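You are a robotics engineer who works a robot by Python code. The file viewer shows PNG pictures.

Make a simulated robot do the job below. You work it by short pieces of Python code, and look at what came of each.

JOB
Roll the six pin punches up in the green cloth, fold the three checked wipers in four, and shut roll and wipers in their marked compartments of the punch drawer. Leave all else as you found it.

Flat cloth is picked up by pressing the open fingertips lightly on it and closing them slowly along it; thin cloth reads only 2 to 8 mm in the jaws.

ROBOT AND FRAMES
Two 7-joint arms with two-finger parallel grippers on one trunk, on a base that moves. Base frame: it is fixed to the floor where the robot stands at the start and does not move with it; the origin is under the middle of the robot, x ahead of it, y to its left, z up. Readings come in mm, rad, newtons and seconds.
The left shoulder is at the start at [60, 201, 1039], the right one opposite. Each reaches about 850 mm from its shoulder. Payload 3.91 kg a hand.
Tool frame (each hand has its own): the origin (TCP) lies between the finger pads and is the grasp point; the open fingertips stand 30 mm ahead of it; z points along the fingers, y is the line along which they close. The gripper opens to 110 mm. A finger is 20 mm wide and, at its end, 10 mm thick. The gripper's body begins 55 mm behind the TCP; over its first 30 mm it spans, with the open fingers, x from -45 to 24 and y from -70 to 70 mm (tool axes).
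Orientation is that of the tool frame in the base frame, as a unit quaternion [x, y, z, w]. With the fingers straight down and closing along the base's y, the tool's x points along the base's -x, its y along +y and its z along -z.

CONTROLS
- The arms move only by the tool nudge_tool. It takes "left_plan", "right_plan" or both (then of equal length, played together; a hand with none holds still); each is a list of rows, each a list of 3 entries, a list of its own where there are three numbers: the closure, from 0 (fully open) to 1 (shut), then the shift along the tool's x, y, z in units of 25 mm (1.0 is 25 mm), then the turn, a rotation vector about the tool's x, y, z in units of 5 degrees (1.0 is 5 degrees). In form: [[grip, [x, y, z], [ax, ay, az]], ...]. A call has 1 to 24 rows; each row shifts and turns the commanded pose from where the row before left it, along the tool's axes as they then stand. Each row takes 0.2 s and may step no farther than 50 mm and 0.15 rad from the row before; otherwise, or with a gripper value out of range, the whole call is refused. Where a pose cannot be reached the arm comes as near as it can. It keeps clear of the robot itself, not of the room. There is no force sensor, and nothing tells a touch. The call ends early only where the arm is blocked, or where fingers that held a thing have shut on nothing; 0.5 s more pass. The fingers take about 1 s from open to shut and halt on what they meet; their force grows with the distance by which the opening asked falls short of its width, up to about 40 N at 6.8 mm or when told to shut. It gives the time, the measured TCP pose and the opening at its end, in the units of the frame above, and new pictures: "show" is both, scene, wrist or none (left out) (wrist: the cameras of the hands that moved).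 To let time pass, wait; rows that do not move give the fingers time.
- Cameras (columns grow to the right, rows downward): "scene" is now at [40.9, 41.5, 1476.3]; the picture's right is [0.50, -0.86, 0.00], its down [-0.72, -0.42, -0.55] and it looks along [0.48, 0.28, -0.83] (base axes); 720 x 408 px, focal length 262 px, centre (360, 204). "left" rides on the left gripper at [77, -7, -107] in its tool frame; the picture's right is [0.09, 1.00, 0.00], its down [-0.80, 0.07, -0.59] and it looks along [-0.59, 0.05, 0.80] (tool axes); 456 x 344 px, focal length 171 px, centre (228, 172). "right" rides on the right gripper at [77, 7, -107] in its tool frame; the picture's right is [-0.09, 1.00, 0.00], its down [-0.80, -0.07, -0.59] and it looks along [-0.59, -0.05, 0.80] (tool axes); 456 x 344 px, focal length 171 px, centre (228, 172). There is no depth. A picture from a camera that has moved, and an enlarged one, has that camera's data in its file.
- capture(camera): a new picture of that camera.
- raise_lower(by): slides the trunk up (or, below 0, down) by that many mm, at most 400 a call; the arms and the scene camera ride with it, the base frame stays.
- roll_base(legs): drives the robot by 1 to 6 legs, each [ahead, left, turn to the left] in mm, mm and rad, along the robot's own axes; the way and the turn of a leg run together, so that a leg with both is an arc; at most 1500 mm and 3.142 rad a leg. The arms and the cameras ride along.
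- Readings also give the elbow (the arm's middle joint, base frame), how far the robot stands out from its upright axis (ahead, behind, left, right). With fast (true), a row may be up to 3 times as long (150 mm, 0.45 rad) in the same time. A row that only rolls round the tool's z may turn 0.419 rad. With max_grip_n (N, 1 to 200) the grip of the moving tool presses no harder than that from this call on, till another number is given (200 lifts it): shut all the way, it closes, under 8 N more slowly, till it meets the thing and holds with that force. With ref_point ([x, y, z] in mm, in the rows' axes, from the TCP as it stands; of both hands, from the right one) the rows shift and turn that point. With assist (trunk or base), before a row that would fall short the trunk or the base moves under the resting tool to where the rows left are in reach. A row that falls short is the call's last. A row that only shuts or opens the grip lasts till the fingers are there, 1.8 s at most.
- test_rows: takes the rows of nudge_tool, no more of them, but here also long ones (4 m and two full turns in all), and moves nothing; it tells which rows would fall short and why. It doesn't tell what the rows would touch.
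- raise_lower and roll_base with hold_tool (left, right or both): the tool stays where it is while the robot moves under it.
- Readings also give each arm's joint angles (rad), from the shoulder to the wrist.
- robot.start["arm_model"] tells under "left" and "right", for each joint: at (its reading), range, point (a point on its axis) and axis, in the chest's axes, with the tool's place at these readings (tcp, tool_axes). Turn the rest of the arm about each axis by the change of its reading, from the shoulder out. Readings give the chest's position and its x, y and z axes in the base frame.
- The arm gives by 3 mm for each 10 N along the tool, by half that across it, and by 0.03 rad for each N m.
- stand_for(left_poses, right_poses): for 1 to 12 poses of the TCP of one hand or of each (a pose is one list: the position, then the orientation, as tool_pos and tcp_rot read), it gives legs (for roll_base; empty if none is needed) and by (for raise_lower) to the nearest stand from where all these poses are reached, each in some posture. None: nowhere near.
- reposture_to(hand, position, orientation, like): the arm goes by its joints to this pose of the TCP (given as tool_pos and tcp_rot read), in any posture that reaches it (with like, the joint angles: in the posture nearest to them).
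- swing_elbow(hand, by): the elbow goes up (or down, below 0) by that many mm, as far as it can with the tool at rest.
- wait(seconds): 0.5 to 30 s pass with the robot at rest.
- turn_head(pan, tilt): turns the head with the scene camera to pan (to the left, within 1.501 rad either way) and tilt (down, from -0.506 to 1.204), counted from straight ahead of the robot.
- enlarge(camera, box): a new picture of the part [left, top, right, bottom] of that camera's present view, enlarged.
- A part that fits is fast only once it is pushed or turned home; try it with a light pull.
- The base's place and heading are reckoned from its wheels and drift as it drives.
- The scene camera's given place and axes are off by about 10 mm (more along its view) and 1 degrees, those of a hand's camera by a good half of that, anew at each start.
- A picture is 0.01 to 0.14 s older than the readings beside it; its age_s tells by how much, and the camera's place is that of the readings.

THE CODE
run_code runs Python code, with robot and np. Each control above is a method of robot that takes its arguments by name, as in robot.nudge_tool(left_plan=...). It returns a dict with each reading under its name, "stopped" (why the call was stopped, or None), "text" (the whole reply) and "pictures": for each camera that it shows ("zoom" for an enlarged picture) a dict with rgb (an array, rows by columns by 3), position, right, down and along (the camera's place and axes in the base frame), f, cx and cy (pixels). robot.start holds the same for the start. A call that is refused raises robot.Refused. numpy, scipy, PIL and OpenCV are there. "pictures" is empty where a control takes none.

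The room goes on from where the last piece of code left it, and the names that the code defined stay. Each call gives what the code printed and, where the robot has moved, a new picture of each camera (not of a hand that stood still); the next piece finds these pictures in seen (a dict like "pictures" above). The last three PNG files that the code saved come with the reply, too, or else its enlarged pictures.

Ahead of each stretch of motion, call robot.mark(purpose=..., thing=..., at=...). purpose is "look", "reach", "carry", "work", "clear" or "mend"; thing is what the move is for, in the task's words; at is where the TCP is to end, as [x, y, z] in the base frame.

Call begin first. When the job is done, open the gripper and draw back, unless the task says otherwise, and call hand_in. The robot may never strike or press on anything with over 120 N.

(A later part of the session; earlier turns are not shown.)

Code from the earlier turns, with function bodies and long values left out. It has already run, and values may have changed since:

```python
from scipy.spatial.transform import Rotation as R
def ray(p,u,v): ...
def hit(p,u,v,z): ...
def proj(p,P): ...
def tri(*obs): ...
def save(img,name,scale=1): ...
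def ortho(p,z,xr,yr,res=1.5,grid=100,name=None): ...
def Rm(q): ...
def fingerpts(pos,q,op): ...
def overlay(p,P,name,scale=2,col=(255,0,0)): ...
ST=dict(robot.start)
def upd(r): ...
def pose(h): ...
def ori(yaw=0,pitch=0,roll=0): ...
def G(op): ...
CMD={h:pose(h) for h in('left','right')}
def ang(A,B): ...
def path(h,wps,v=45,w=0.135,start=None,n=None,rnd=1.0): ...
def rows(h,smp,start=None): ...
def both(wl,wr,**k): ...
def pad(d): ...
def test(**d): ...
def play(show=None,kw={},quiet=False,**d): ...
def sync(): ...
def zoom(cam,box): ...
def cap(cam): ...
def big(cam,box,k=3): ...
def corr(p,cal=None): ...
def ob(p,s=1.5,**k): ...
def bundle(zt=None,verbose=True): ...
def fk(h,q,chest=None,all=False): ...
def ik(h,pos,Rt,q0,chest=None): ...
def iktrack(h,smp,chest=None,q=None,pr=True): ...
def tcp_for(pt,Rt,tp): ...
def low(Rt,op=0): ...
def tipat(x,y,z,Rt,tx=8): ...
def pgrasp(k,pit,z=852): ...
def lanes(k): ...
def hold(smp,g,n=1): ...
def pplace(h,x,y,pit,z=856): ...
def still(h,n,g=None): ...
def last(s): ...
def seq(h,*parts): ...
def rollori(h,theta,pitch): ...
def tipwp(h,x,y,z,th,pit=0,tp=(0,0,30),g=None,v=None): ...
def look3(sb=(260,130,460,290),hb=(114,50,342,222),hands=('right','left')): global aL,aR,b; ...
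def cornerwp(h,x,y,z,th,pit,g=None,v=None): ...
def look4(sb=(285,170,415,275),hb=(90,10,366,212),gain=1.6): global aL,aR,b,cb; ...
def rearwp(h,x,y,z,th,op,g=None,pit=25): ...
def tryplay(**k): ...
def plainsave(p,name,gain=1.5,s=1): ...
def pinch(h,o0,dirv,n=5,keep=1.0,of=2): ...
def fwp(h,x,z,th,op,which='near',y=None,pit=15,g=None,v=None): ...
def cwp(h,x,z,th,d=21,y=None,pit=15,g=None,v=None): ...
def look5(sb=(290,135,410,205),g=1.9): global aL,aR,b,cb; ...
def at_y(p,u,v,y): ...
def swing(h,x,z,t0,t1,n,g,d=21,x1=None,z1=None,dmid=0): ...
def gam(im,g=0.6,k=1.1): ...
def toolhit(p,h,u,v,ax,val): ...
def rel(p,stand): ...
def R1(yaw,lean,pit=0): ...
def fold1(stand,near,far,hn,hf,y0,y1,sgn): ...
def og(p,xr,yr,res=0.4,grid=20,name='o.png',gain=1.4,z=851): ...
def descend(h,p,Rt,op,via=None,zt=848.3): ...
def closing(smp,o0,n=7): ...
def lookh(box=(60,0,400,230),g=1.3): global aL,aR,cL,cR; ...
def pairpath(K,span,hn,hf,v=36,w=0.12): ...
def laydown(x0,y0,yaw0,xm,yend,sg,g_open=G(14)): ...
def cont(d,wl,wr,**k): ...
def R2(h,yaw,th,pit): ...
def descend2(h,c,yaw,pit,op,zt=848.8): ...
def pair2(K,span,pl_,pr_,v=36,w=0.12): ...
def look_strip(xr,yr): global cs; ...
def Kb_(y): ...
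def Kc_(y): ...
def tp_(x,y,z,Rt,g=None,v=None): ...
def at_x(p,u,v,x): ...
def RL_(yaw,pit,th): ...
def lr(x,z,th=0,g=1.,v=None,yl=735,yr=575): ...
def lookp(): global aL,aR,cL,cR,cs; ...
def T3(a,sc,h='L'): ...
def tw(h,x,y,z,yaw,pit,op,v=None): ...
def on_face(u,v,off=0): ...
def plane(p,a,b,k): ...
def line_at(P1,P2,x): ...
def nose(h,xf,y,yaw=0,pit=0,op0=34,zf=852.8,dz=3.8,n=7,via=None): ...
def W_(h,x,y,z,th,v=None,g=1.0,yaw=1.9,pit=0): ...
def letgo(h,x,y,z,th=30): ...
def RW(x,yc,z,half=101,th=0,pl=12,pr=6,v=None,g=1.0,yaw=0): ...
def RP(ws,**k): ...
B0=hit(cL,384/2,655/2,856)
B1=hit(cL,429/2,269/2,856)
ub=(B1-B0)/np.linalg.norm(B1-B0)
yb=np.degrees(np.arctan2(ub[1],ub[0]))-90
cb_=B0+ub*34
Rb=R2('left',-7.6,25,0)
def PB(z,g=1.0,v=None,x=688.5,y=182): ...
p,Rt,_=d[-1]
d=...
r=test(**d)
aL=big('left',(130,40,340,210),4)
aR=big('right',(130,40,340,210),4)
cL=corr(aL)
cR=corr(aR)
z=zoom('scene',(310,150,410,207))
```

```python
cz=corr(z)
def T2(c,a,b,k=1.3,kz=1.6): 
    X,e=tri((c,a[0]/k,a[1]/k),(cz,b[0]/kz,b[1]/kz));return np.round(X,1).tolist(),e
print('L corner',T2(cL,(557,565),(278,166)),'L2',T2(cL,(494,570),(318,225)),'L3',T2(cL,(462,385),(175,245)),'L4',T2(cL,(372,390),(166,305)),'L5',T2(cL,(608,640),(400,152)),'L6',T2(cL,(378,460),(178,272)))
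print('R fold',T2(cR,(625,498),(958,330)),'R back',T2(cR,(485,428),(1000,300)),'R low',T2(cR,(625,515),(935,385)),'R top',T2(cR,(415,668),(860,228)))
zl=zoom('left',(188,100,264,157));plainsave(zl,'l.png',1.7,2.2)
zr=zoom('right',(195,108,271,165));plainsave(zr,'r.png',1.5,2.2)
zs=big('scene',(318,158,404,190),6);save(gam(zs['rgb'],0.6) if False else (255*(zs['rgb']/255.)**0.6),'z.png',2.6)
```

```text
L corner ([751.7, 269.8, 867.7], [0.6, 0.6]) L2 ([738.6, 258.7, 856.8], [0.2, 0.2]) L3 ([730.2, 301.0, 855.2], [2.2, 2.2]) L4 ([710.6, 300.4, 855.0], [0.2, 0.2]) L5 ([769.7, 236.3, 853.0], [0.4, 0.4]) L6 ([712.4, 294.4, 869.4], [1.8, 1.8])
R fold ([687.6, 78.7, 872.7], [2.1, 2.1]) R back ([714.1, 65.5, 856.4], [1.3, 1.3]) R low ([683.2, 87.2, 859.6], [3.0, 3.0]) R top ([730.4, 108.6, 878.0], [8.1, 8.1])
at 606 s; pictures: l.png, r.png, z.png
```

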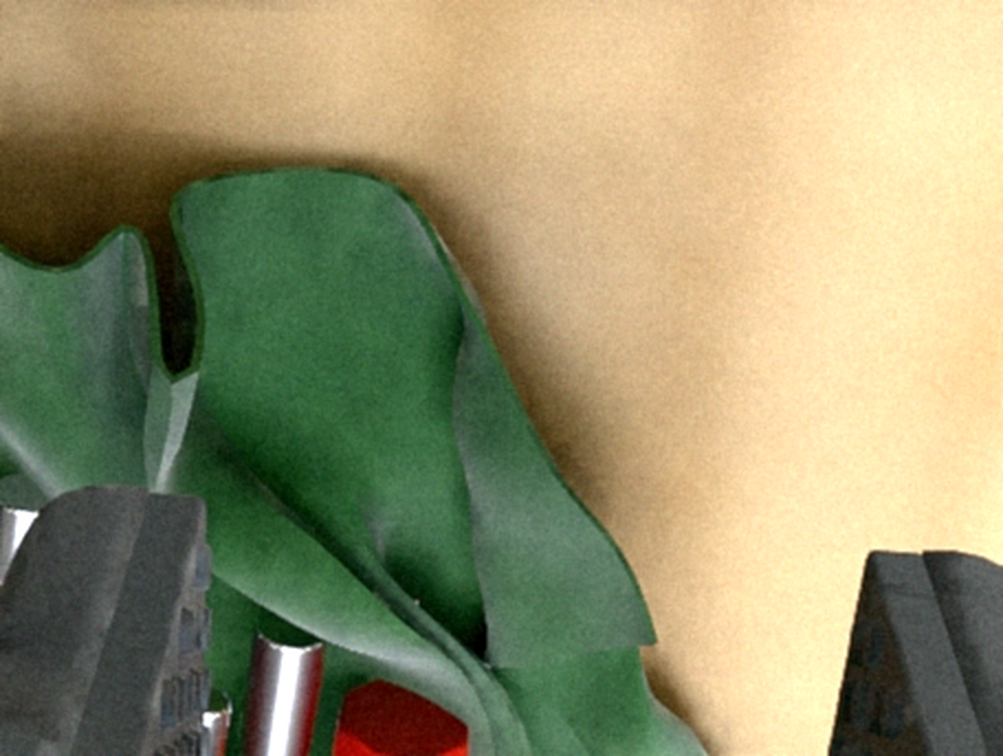

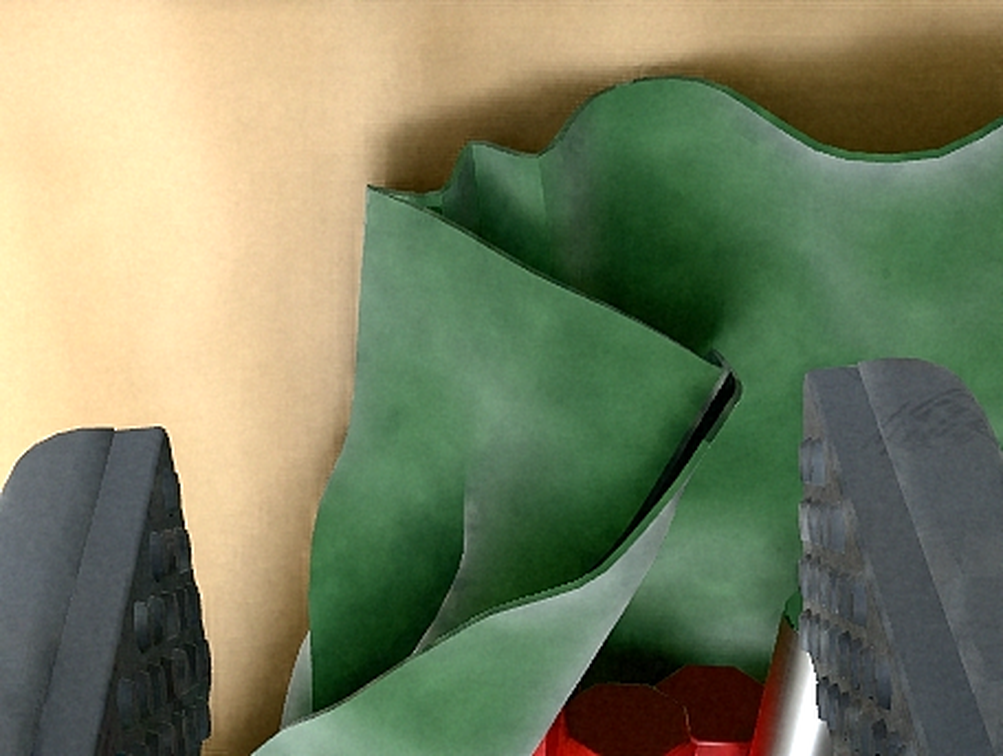

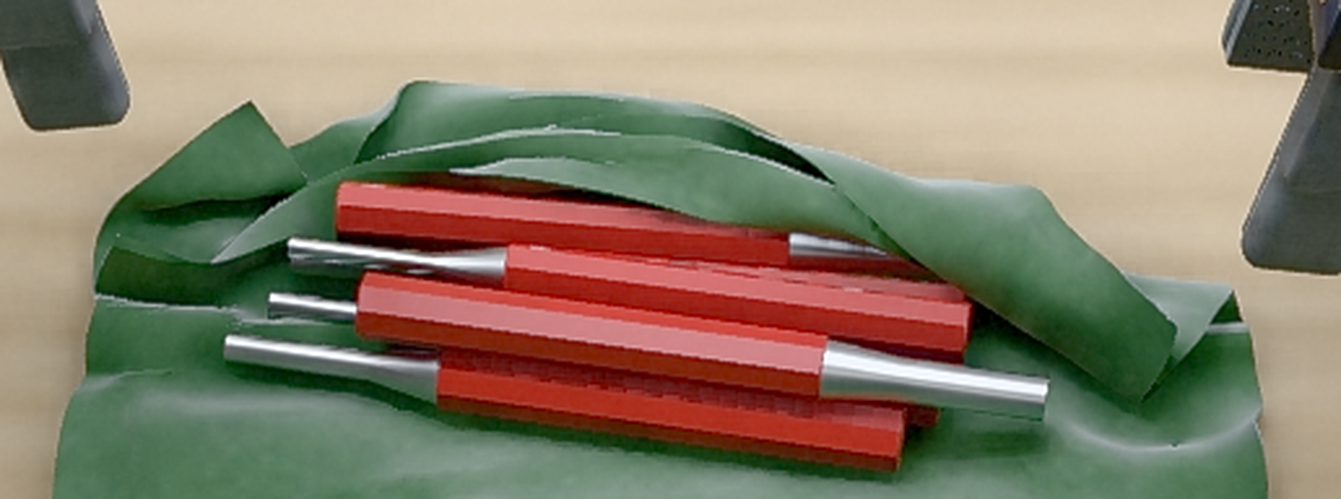

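```python
robot.mark(purpose='reach',thing='green cloth (far flap corners)',at=[750,276,886])
wl=[tw('left',750,275,885,0,4,26,25),tw('left',750,275,866,0,4,26,12),tw('left',750,275,855.5,0,4,26,6)]
wr=[tw('right',690,82,890,0,4,28,25),tw('right',690,83,870,0,4,28,12),tw('right',690,83,858.5,0,4,28,6)]
d=both(wl,wr)
d=dict(left=d['left']+[(d['left'][-1][0],d['left'][-1][1],1.0)],right=d['right']+[(d['right'][-1][0],d['right'][-1][1],1.0)])
r=test(**d)
if 'every row' in r['text']: play(**d)
aL=big('left',(150,80,320,210),3);aR=big('right',(150,80,320,210),3)
save((np.hstack([aL['rgb']*1.8,aR['rgb']*1.6])).clip(0,255),'a.png',1.4)
z=zoom('scene',(310,145,410,202)); plainsave(z,'z.png',1.4,1.6)
```

```text
7 rows; every row is in reach
left t 608.7 at [750.9 276.5 886.2] err [ 0.9 -0.6  0.1] ang 0.2 open 0.0
right t 608.7 at [689.8  81.7 889.7] err [-0.2  0.8  0.6] ang 0.1 open 2.2
at 609 s; pictures: scene, right, left, a.png, z.png
```

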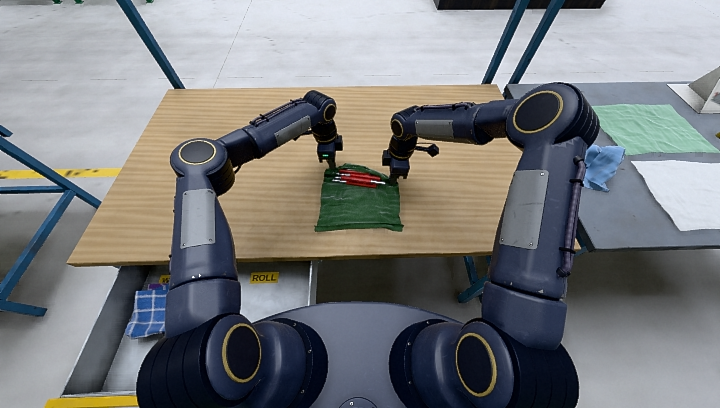

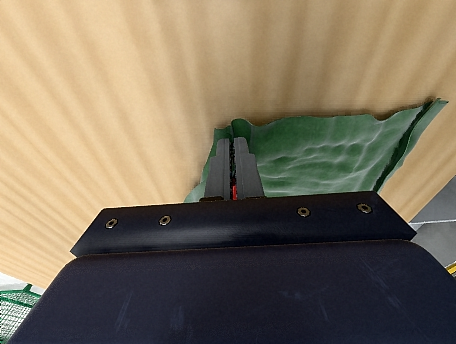

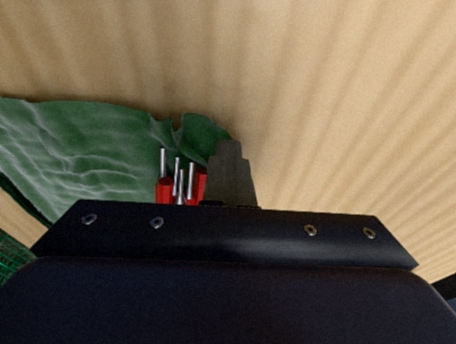

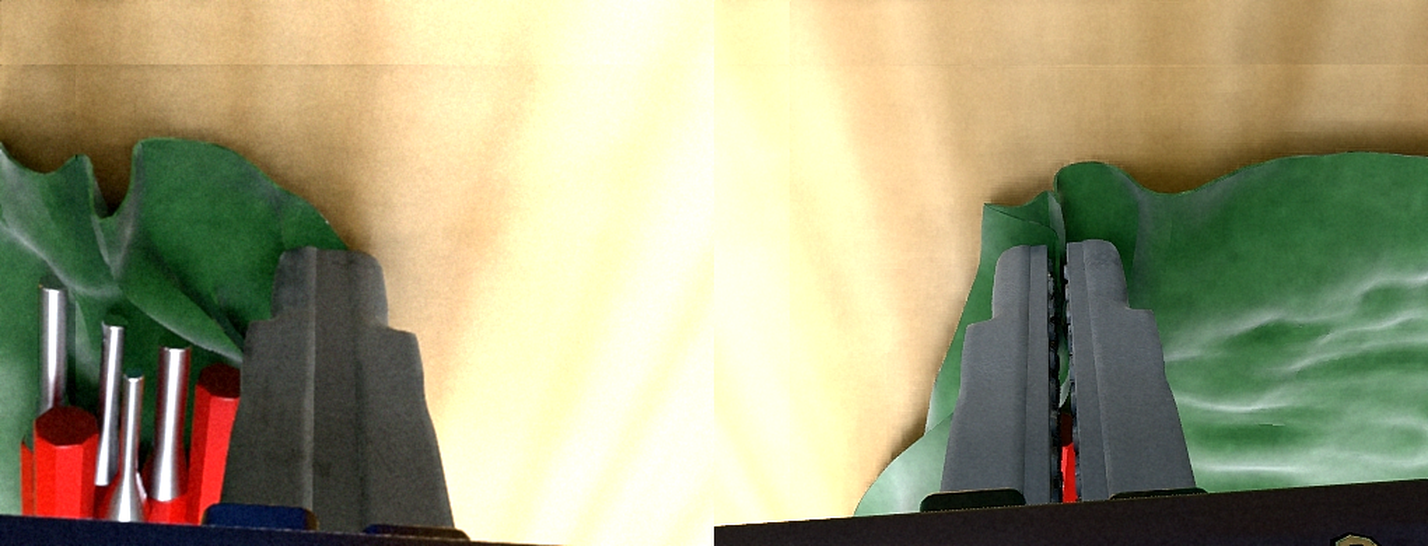

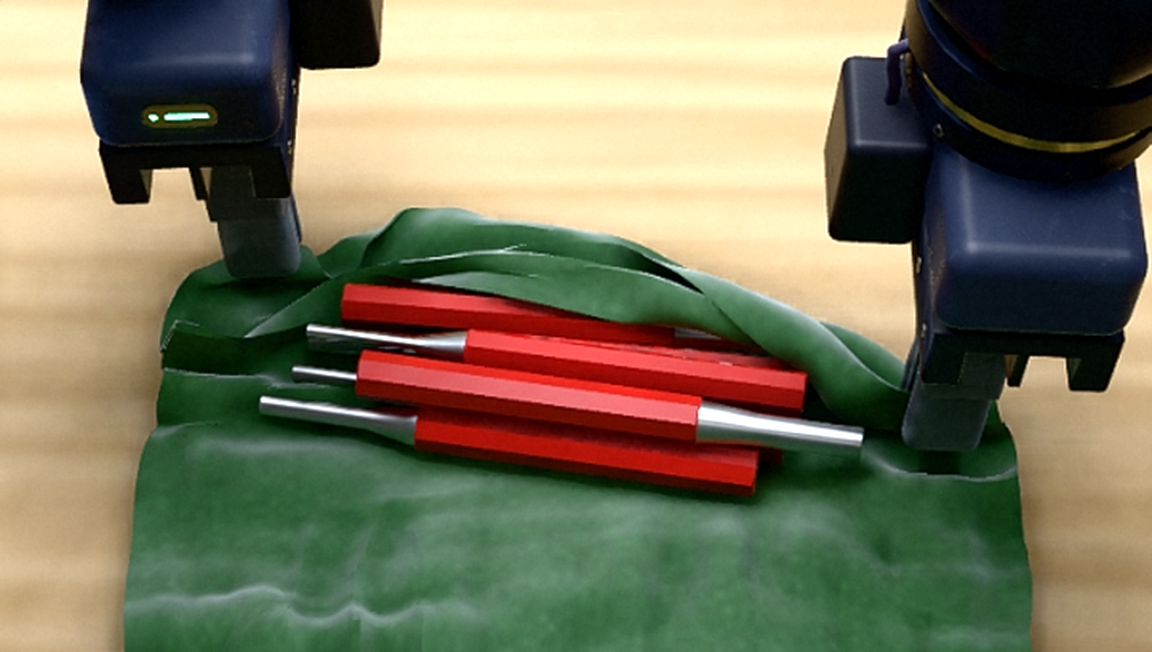

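```python
robot.mark(purpose='work',thing='green cloth (draw the far flap out)',at=[790,72,905])
d=both([tw('left',752,277,866,0,4,0,10),tw('left',762,284,890,0,4,34,10)],[tp_(700,80,885,R2('right',0,0,4),1.0,12),tp_(745,72,900,R2('right',0,-4,4),1.0,16),tp_(788,68,878,R2('right',0,-8,4),1.0,12)],rnd=2)
r=test(**d)
if 'every row' in r['text']: tryplay(**d)
aL=big('left',(130,40,340,210),3);aR=big('right',(150,60,360,230),3);cL=corr(aL);cR=corr(aR)
save((np.hstack([aL['rgb']*1.7,aR['rgb']*1.5])).clip(0,255),'a.png',1.2)
z=zoom('scene',(310,145,410,202)); plainsave(z,'z.png',1.4,1.6)
```

```text
12 rows; every row is in reach
left t 611.4 at [762.7 286.2 920.1] err [ 0.7  0.1 -0.5] ang 0.3 open 34.0
right t 611.4 at [792.4  67.1 907.4] err [ 0.2  1.2 -0.2] ang 0.3 open 2.2
at 612 s; pictures: scene, right, left, a.png, z.png
```

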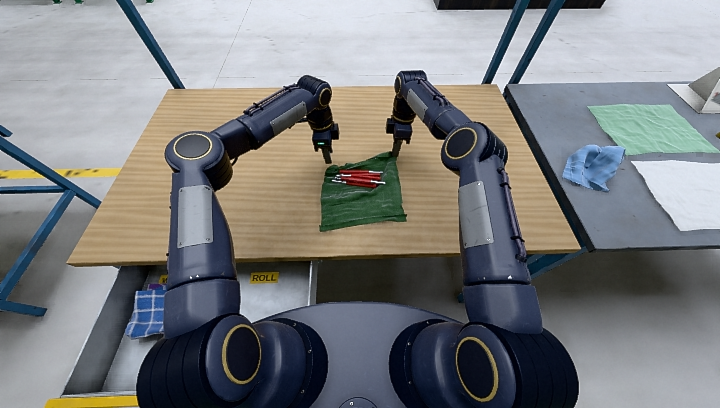

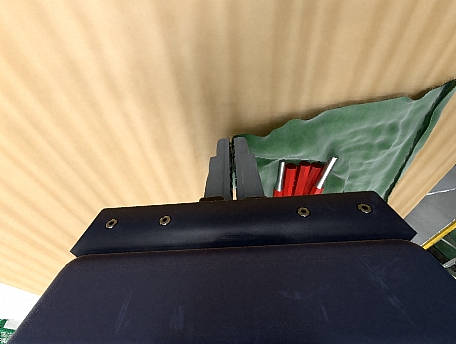

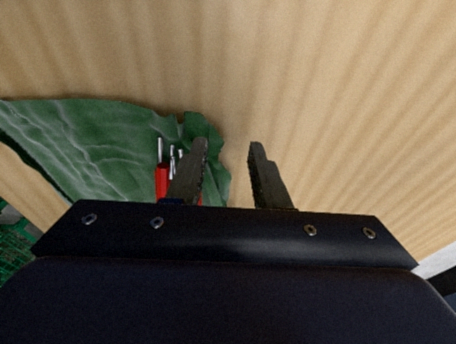

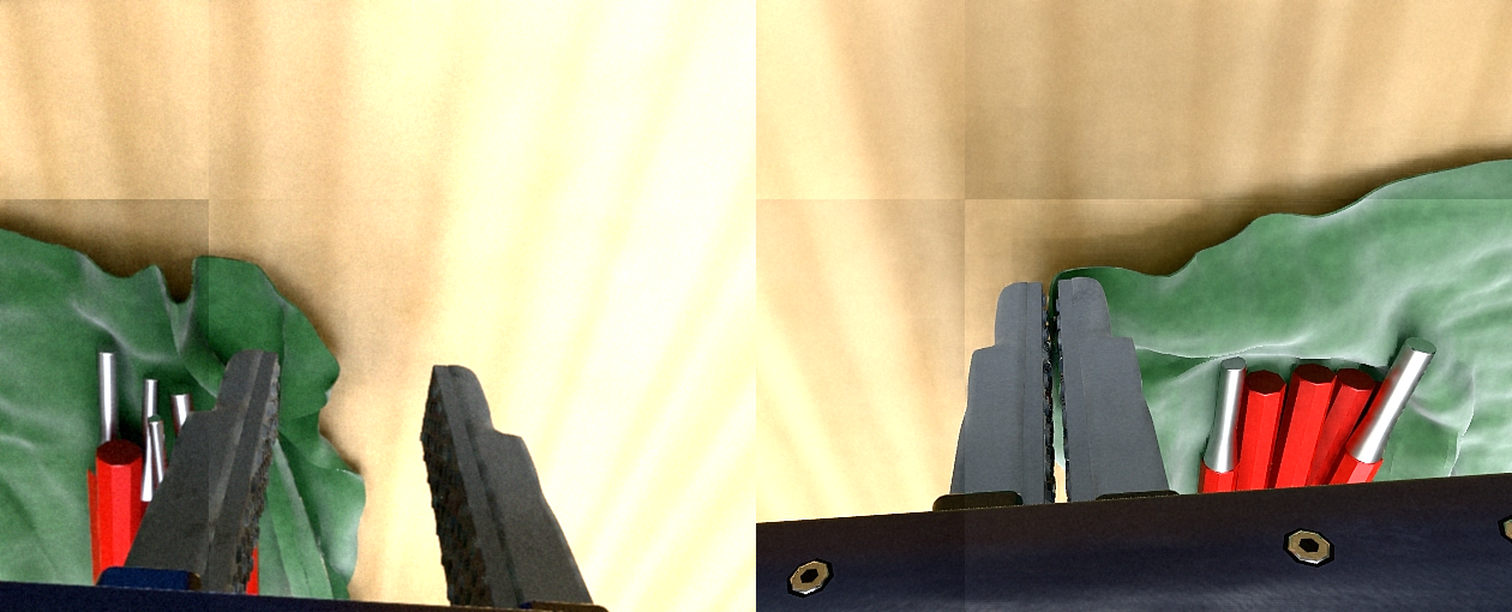

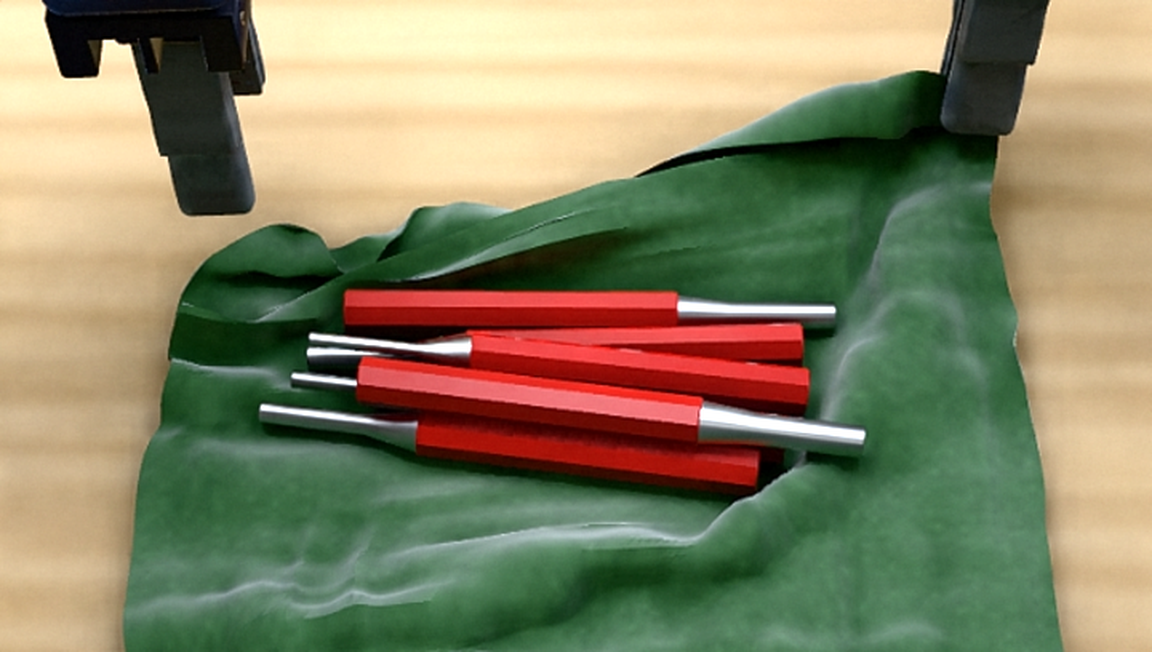

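```python
cz=corr(z)
print([np.round(hit(cL,u/1.2,v/1.2,856)).tolist() for u,v in[(258,266),(300,315),(337,378),(322,412),(360,475),(197,258)]])
robot.mark(purpose='reach',thing='green cloth (left corner of the far flap)',at=[745,274,880])
wl=[tw('left',745,275,862,0,3,26,14),tw('left',745,275,848.8,0,3,26,5)]
d=closing(path('left',wl),26,4)
r=test(left=d)
if 'every row' in r['text']: play(left=d)
if ST['left_opening']>1:
    robot.mark(purpose='work',thing='green cloth (draw the far flap out)',at=[790,290,905])
    d=both([tp_(752,279,870,R2('left',0,0,4),1.0,8),tp_(782,290,878,R2('left',0,-8,4),1.0,9)],[tp_(784,68,878,R2('right',0,-8,4),1.0,12)],rnd=1)
    tryplay(**d)
aL=big('left',(110,40,320,210),3);aR=big('right',(150,60,360,230),3);cL=corr(aL);cR=corr(aR)
save((np.hstack([aL['rgb']*1.7,aR['rgb']*1.5])).clip(0,255),'a.png',1.2)
z=zoom('scene',(310,145,410,202)); plainsave(z,'z.png',1.4,1.6)
```

```text
[[737.0, 300.0, 856.0], [749.0, 288.0, 856.0], [760.0, 269.0, 856.0], [756.0, 256.0, 856.0], [770.0, 232.0, 856.0], [722.0, 301.0, 856.0]]
12 rows; every row is in reach
left t 615.9 at [745.5 276.4 881.7] err [ 0.5 -0.2  2.4] ang 0.4 open 2.0
left t 618.5 at [786.7 292.3 907.8] err [0.5 0.2 0.2] ang 0.3 open 2.0
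right t 618.5 at [788.4  66.2 907.5] err [ 0.2  0.3 -0.1] ang 0.3 open 2.2
at 619 s; pictures: scene, right, left, a.png, z.png
```

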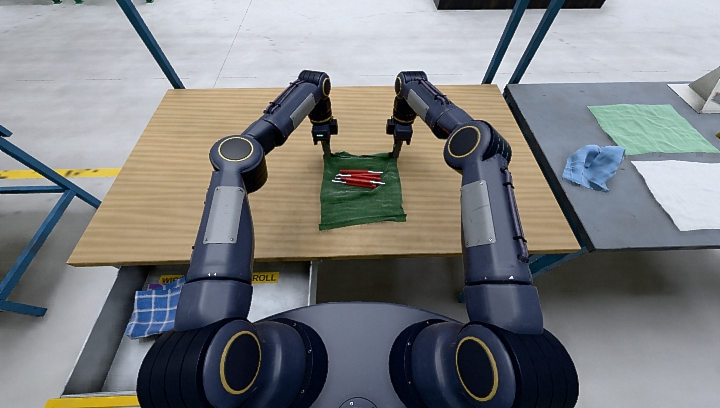

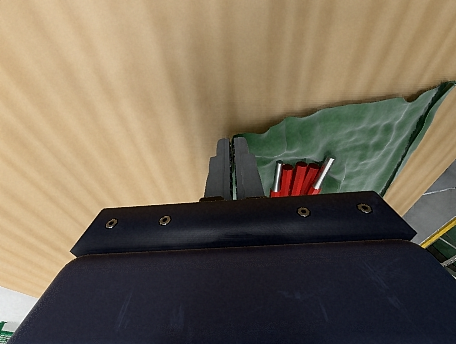

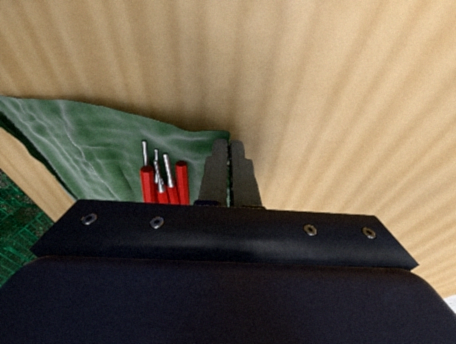

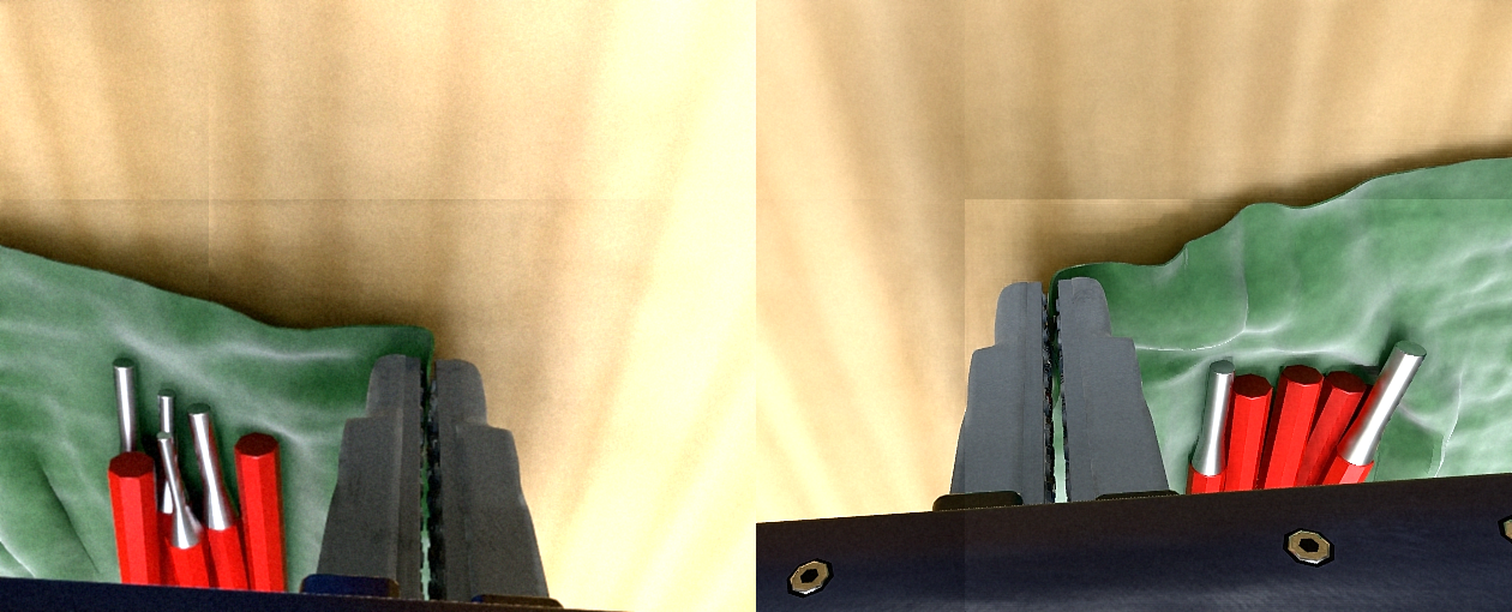

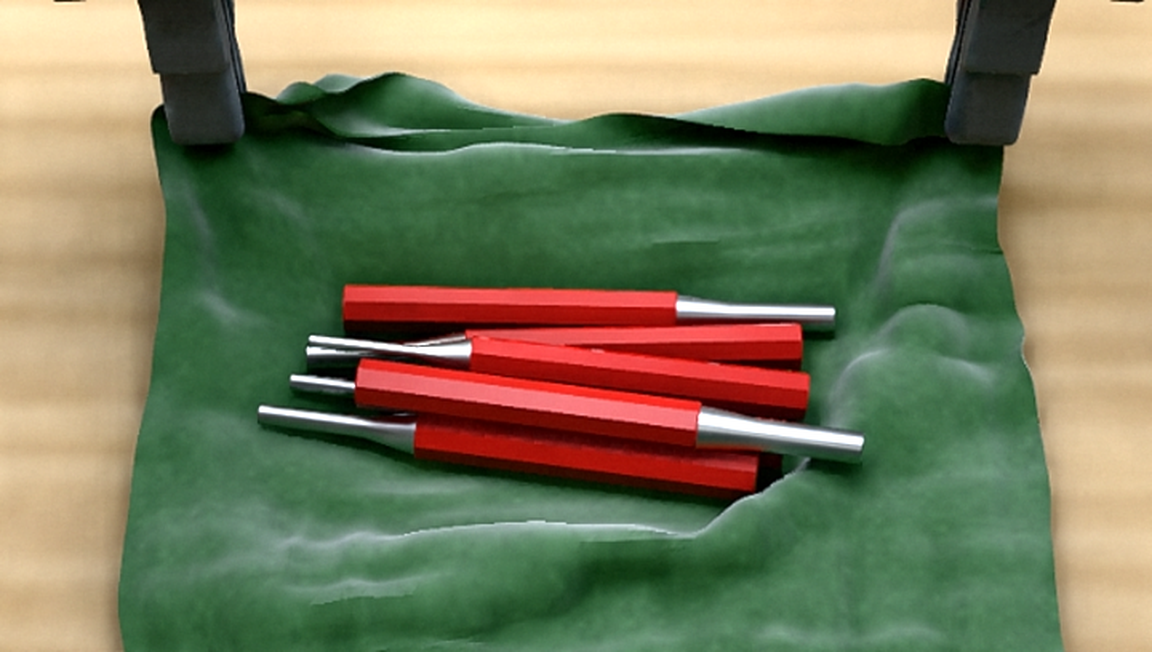

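```python
robot.mark(purpose='work',thing='green cloth (first turn over the punches)',at=[672,290,905])
def FW(xl,xr,z,th,v,g=1.0,yl=291,yr=68,pit=4): return tp_(xl,yl,z,R2('left',0,th,pit),g,v),tp_(xr,yr,z,R2('right',0,th,pit),g,v)
d=RP([FW(765,766,895,0,12),FW(735,734,903,12,12),FW(705,700,895,24,10),FW(686,678,884,30,7)],rnd=2)
r=test(**d)
if 'every row' in r['text']: tryplay(**d)
aL=big('left',(120,50,330,220),3);aR=big('right',(130,50,340,220),3);cL=corr(aL);cR=corr(aR)
save((np.hstack([aL['rgb']*1.7,aR['rgb']*1.5])).clip(0,255),'a.png',1.2)
z=zoom('scene',(310,150,410,207)); plainsave(z,'z.png',1.4,1.6)
```

```text
16 rows; every row is in reach
left t 622.5 at [671.3 293.8 910. ] err [0.3 0.7 0.1] ang 0.3 open 2.0
right t 622.5 at [662.2  66.9 910.2] err [-0.8  1.   0.3] ang 0.2 open 2.2
at 623 s; pictures: scene, right, left, a.png, z.png
```

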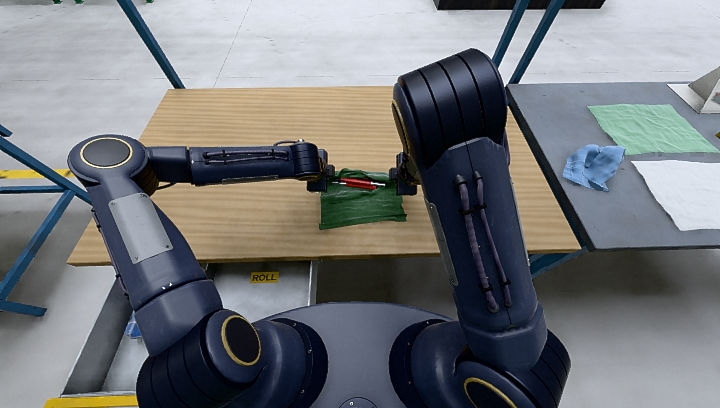

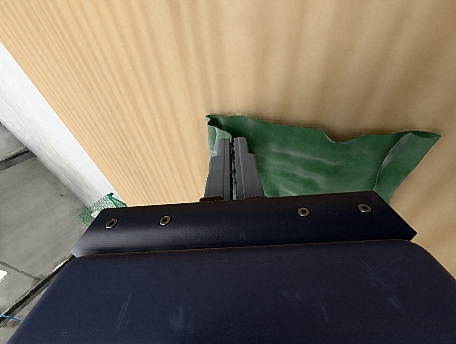

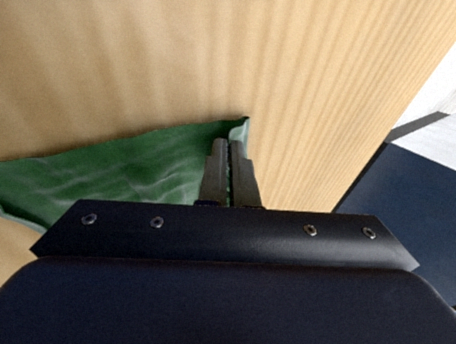

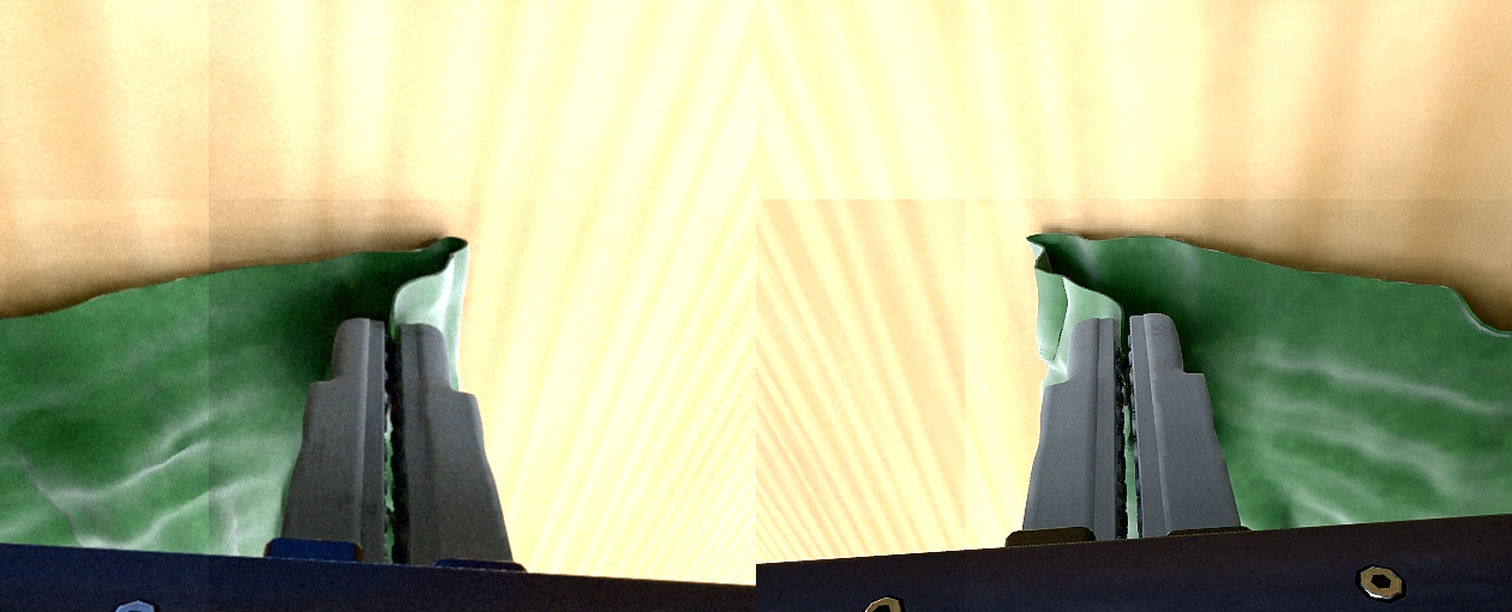

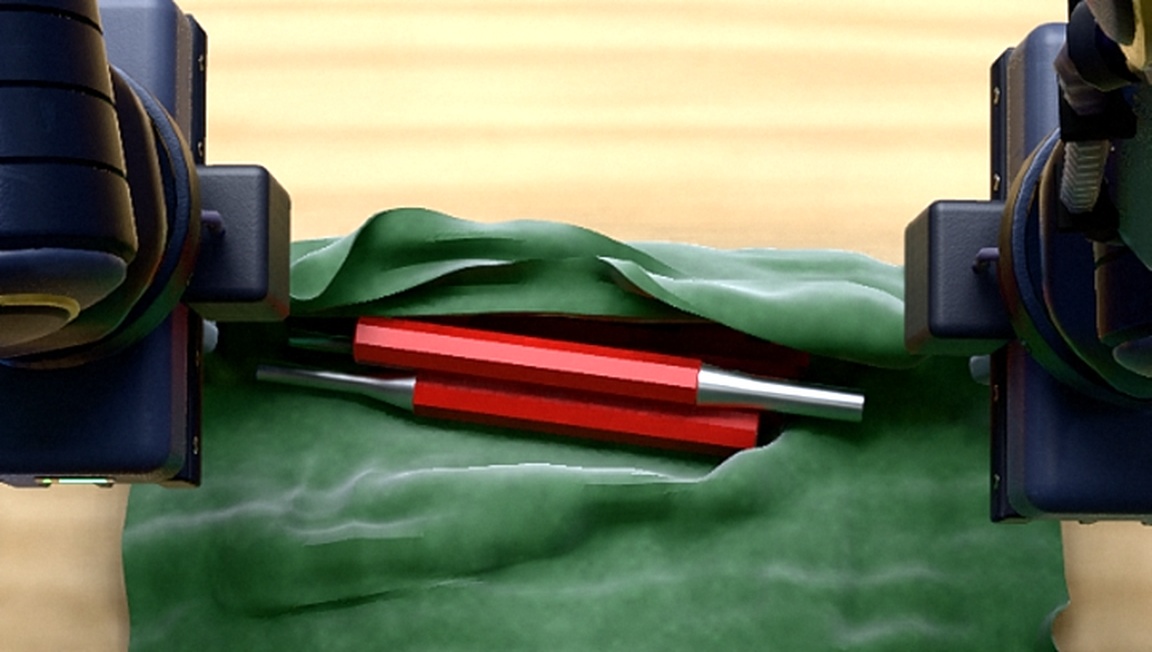

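```python
print(ST['left_joint angles'],ST['left_elbow'],ST['right_joint angles'],ST['right_elbow'],ST['chest position'])
zs=big('scene',(318,160,404,196),6);save(255*(zs['rgb']/255.)**0.6,'z.png',2.6)
d=RP([FW(680,672,874,50,5)])
iktrack('left',d['left']);iktrack('right',d['right']);r=test(**d)
```

```text
[0.522, 1.159, 0.967, 1.852, -1.965, 1.014, -0.182] [453.0, 579.0, 1193.0] [-0.724, 1.007, -0.775, 1.897, -1.295, -0.227, 0.044] [399.0, 100.0, 1353.0] [127.6, 186.8, 1118.3]
left q [0.61, 1.3, 0.89, 2.05, -2.66, 1.14, 0.2] err 0.0 margin 0.20 elbow [ 452.7  593.5 1139.5]
right q [-1.0, 1.5, -1.09, 2.09, -0.34, -0.79, -0.39] err 0.0 margin 0.56 elbow [ 368.2  242.2 1238.1]
6 rows; every row is in reach
at 623 s; pictures: scene, z.png
```

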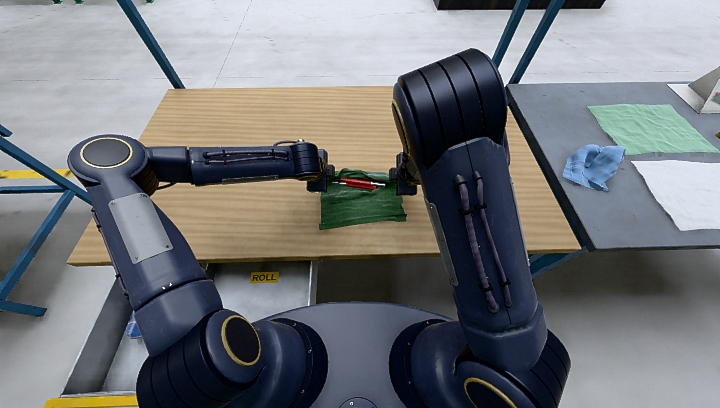

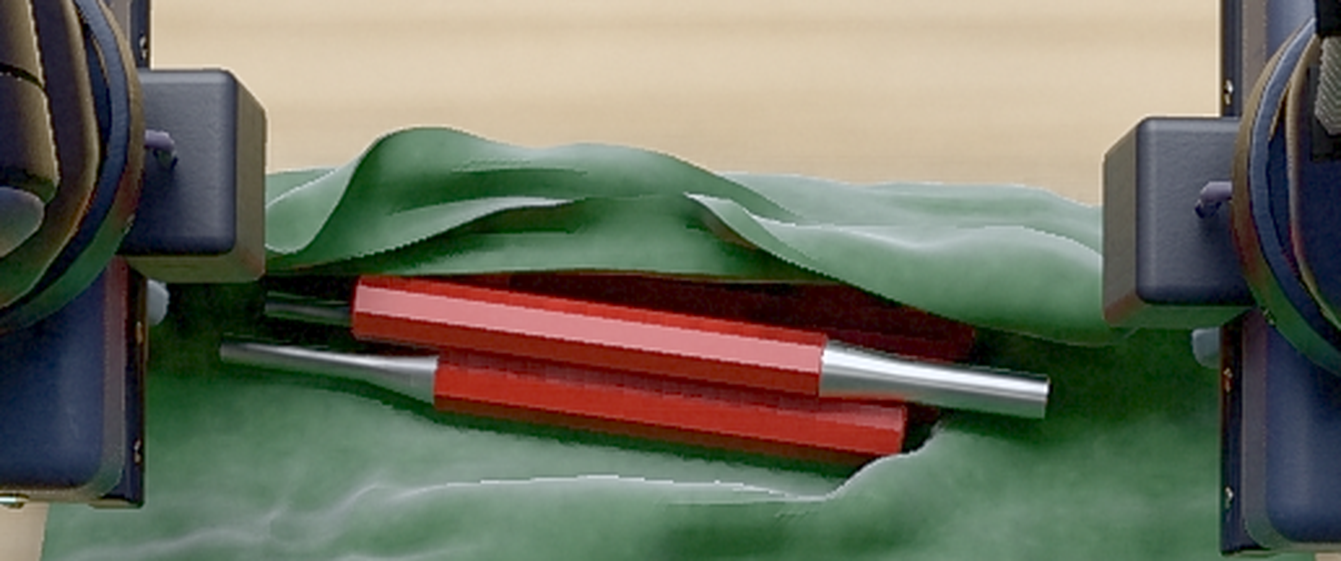

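```python
d=RP([FW(672,664,872,32,6)])
d=cont(d,[(None,None,G(22))],[(None,None,G(22))]);d={h:hold(d[h],G(22),1) for h in d}
d=cont(d,*[[w] for w in FW(650,642,884,30,8,G(22),yl=293,yr=66)])
d=cont(d,*[[w] for w in FW(650,645,925,8,20,G(34),yl=300,yr=58,pit=8)])
r=test(**d)
robot.mark(purpose='clear',thing='green cloth',at=[646,304,955])
if 'every row' in r['text']: tryplay(**d)
aL=big('left',(190,50,400,220),3);aR=big('right',(60,50,270,220),3);cL=corr(aL);cR=corr(aR)
save((np.hstack([aL['rgb']*1.7,aR['rgb']*1.5])).clip(0,255),'a.png',1.2)
z=zoom('scene',(310,150,410,207)); plainsave(z,'z.png',1.4,1.6)
print(ST['left_joint angles'],ST['left_elbow'],ST['right_joint angles'],ST['right_elbow'])
```

```text
17 rows; every row is in reach
left t 627.5 at [644.9 305.2 955.1] err [-1.   1.   0.7] ang 0.2 open 34.0
right t 627.5 at [639.3  54.3 955.4] err [-1.6  0.5  1. ] ang 0.3 open 34.2
[0.539, 1.086, 1.1, 1.677, -1.339, 1.197, -0.597] [441.0, 586.0, 1214.0] [-0.773, 0.983, -0.99, 1.71, -2.316, -0.782, 1.045] [386.0, 105.0, 1362.0]
at 627 s; pictures: scene, right, left, a.png, z.png
```

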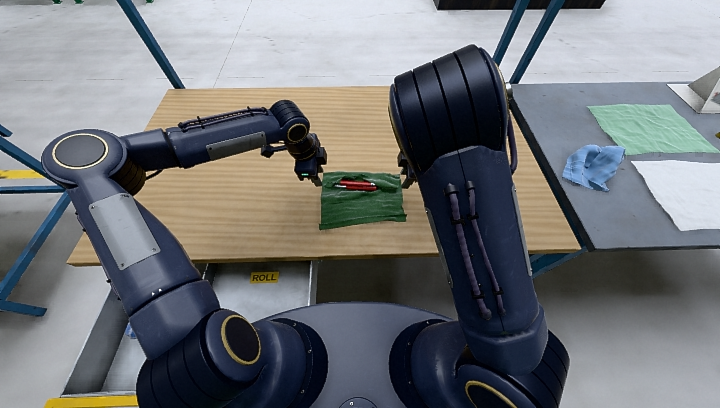

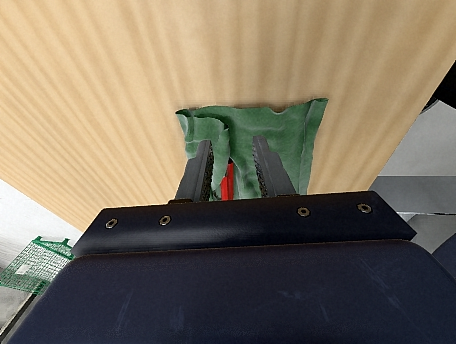

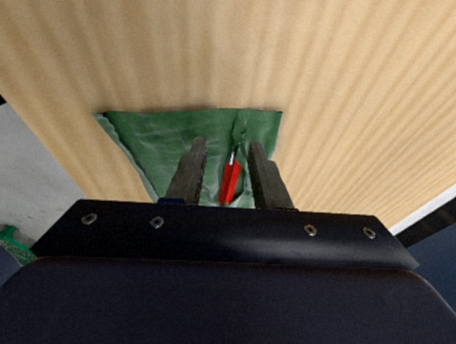

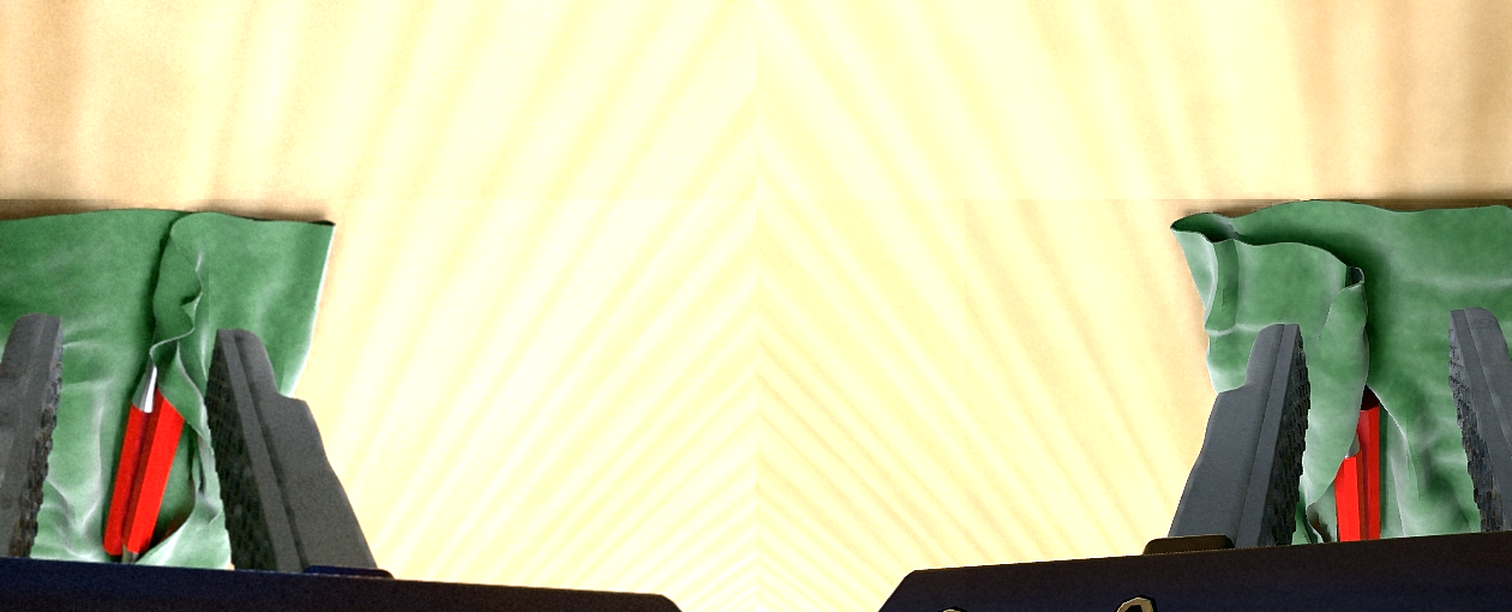

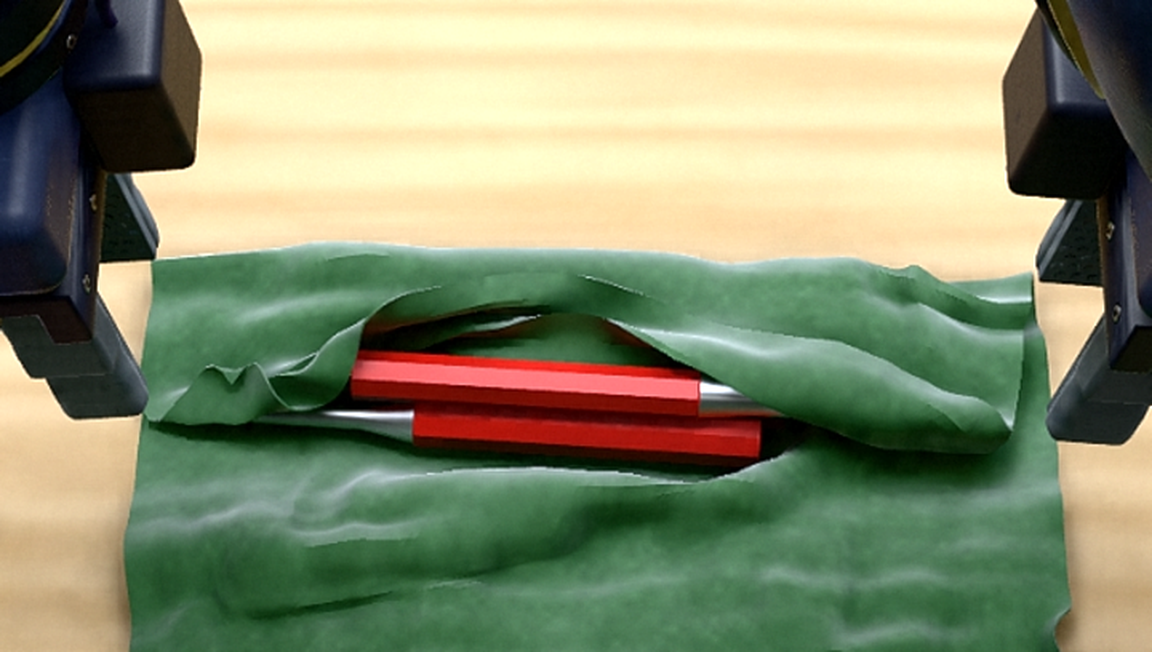

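```python
w=tp_(545,45,945,R2('right',0,0,8))
q,e=ik('right',w[0],w[1],np.array([0.7,0.8,0.8,2.0,-0.9,1.1,-1.0]));print(np.round(q,2),e)
robot.mark(purpose='reach',thing='green cloth (tail corner)',at=w[0].tolist())
try:
    r=upd(robot.reposture_to(hand='right',position=w[0].tolist(),orientation=R.from_matrix(w[1]).as_quat().tolist(),like=q.tolist()));CMD['right']=pose('right');print(r['stopped'],ST['right_joint angles'],ST['right_elbow'],ST['right_tool_pos'])
    robot.mark(purpose='reach',thing='green cloth (pleat of the first turn)',at=[690,190,940])
    d=path('left',[tp_(680,185,912,R2('left',0,14,0),G(30),30)])
    play(left=d)
except robot.Refused as ex: print(ex)
aL=big('left',(150,0,330,210),5);cL=corr(aL);save(255*(aL['rgb']/255.)**0.65,'l.png',1.1)
aR=big('right',(60,90,240,210),4);cR=corr(aR);save(255*(aR['rgb']/255.)**0.65,'r.png',1.4)
```

```text
[ 0.5  0.7  0.9  1.9 -0.9  1.  -0.7] 0.00931106901227231
it found no way there; nothing moved
at 627 s; pictures: scene, l.png, r.png
```

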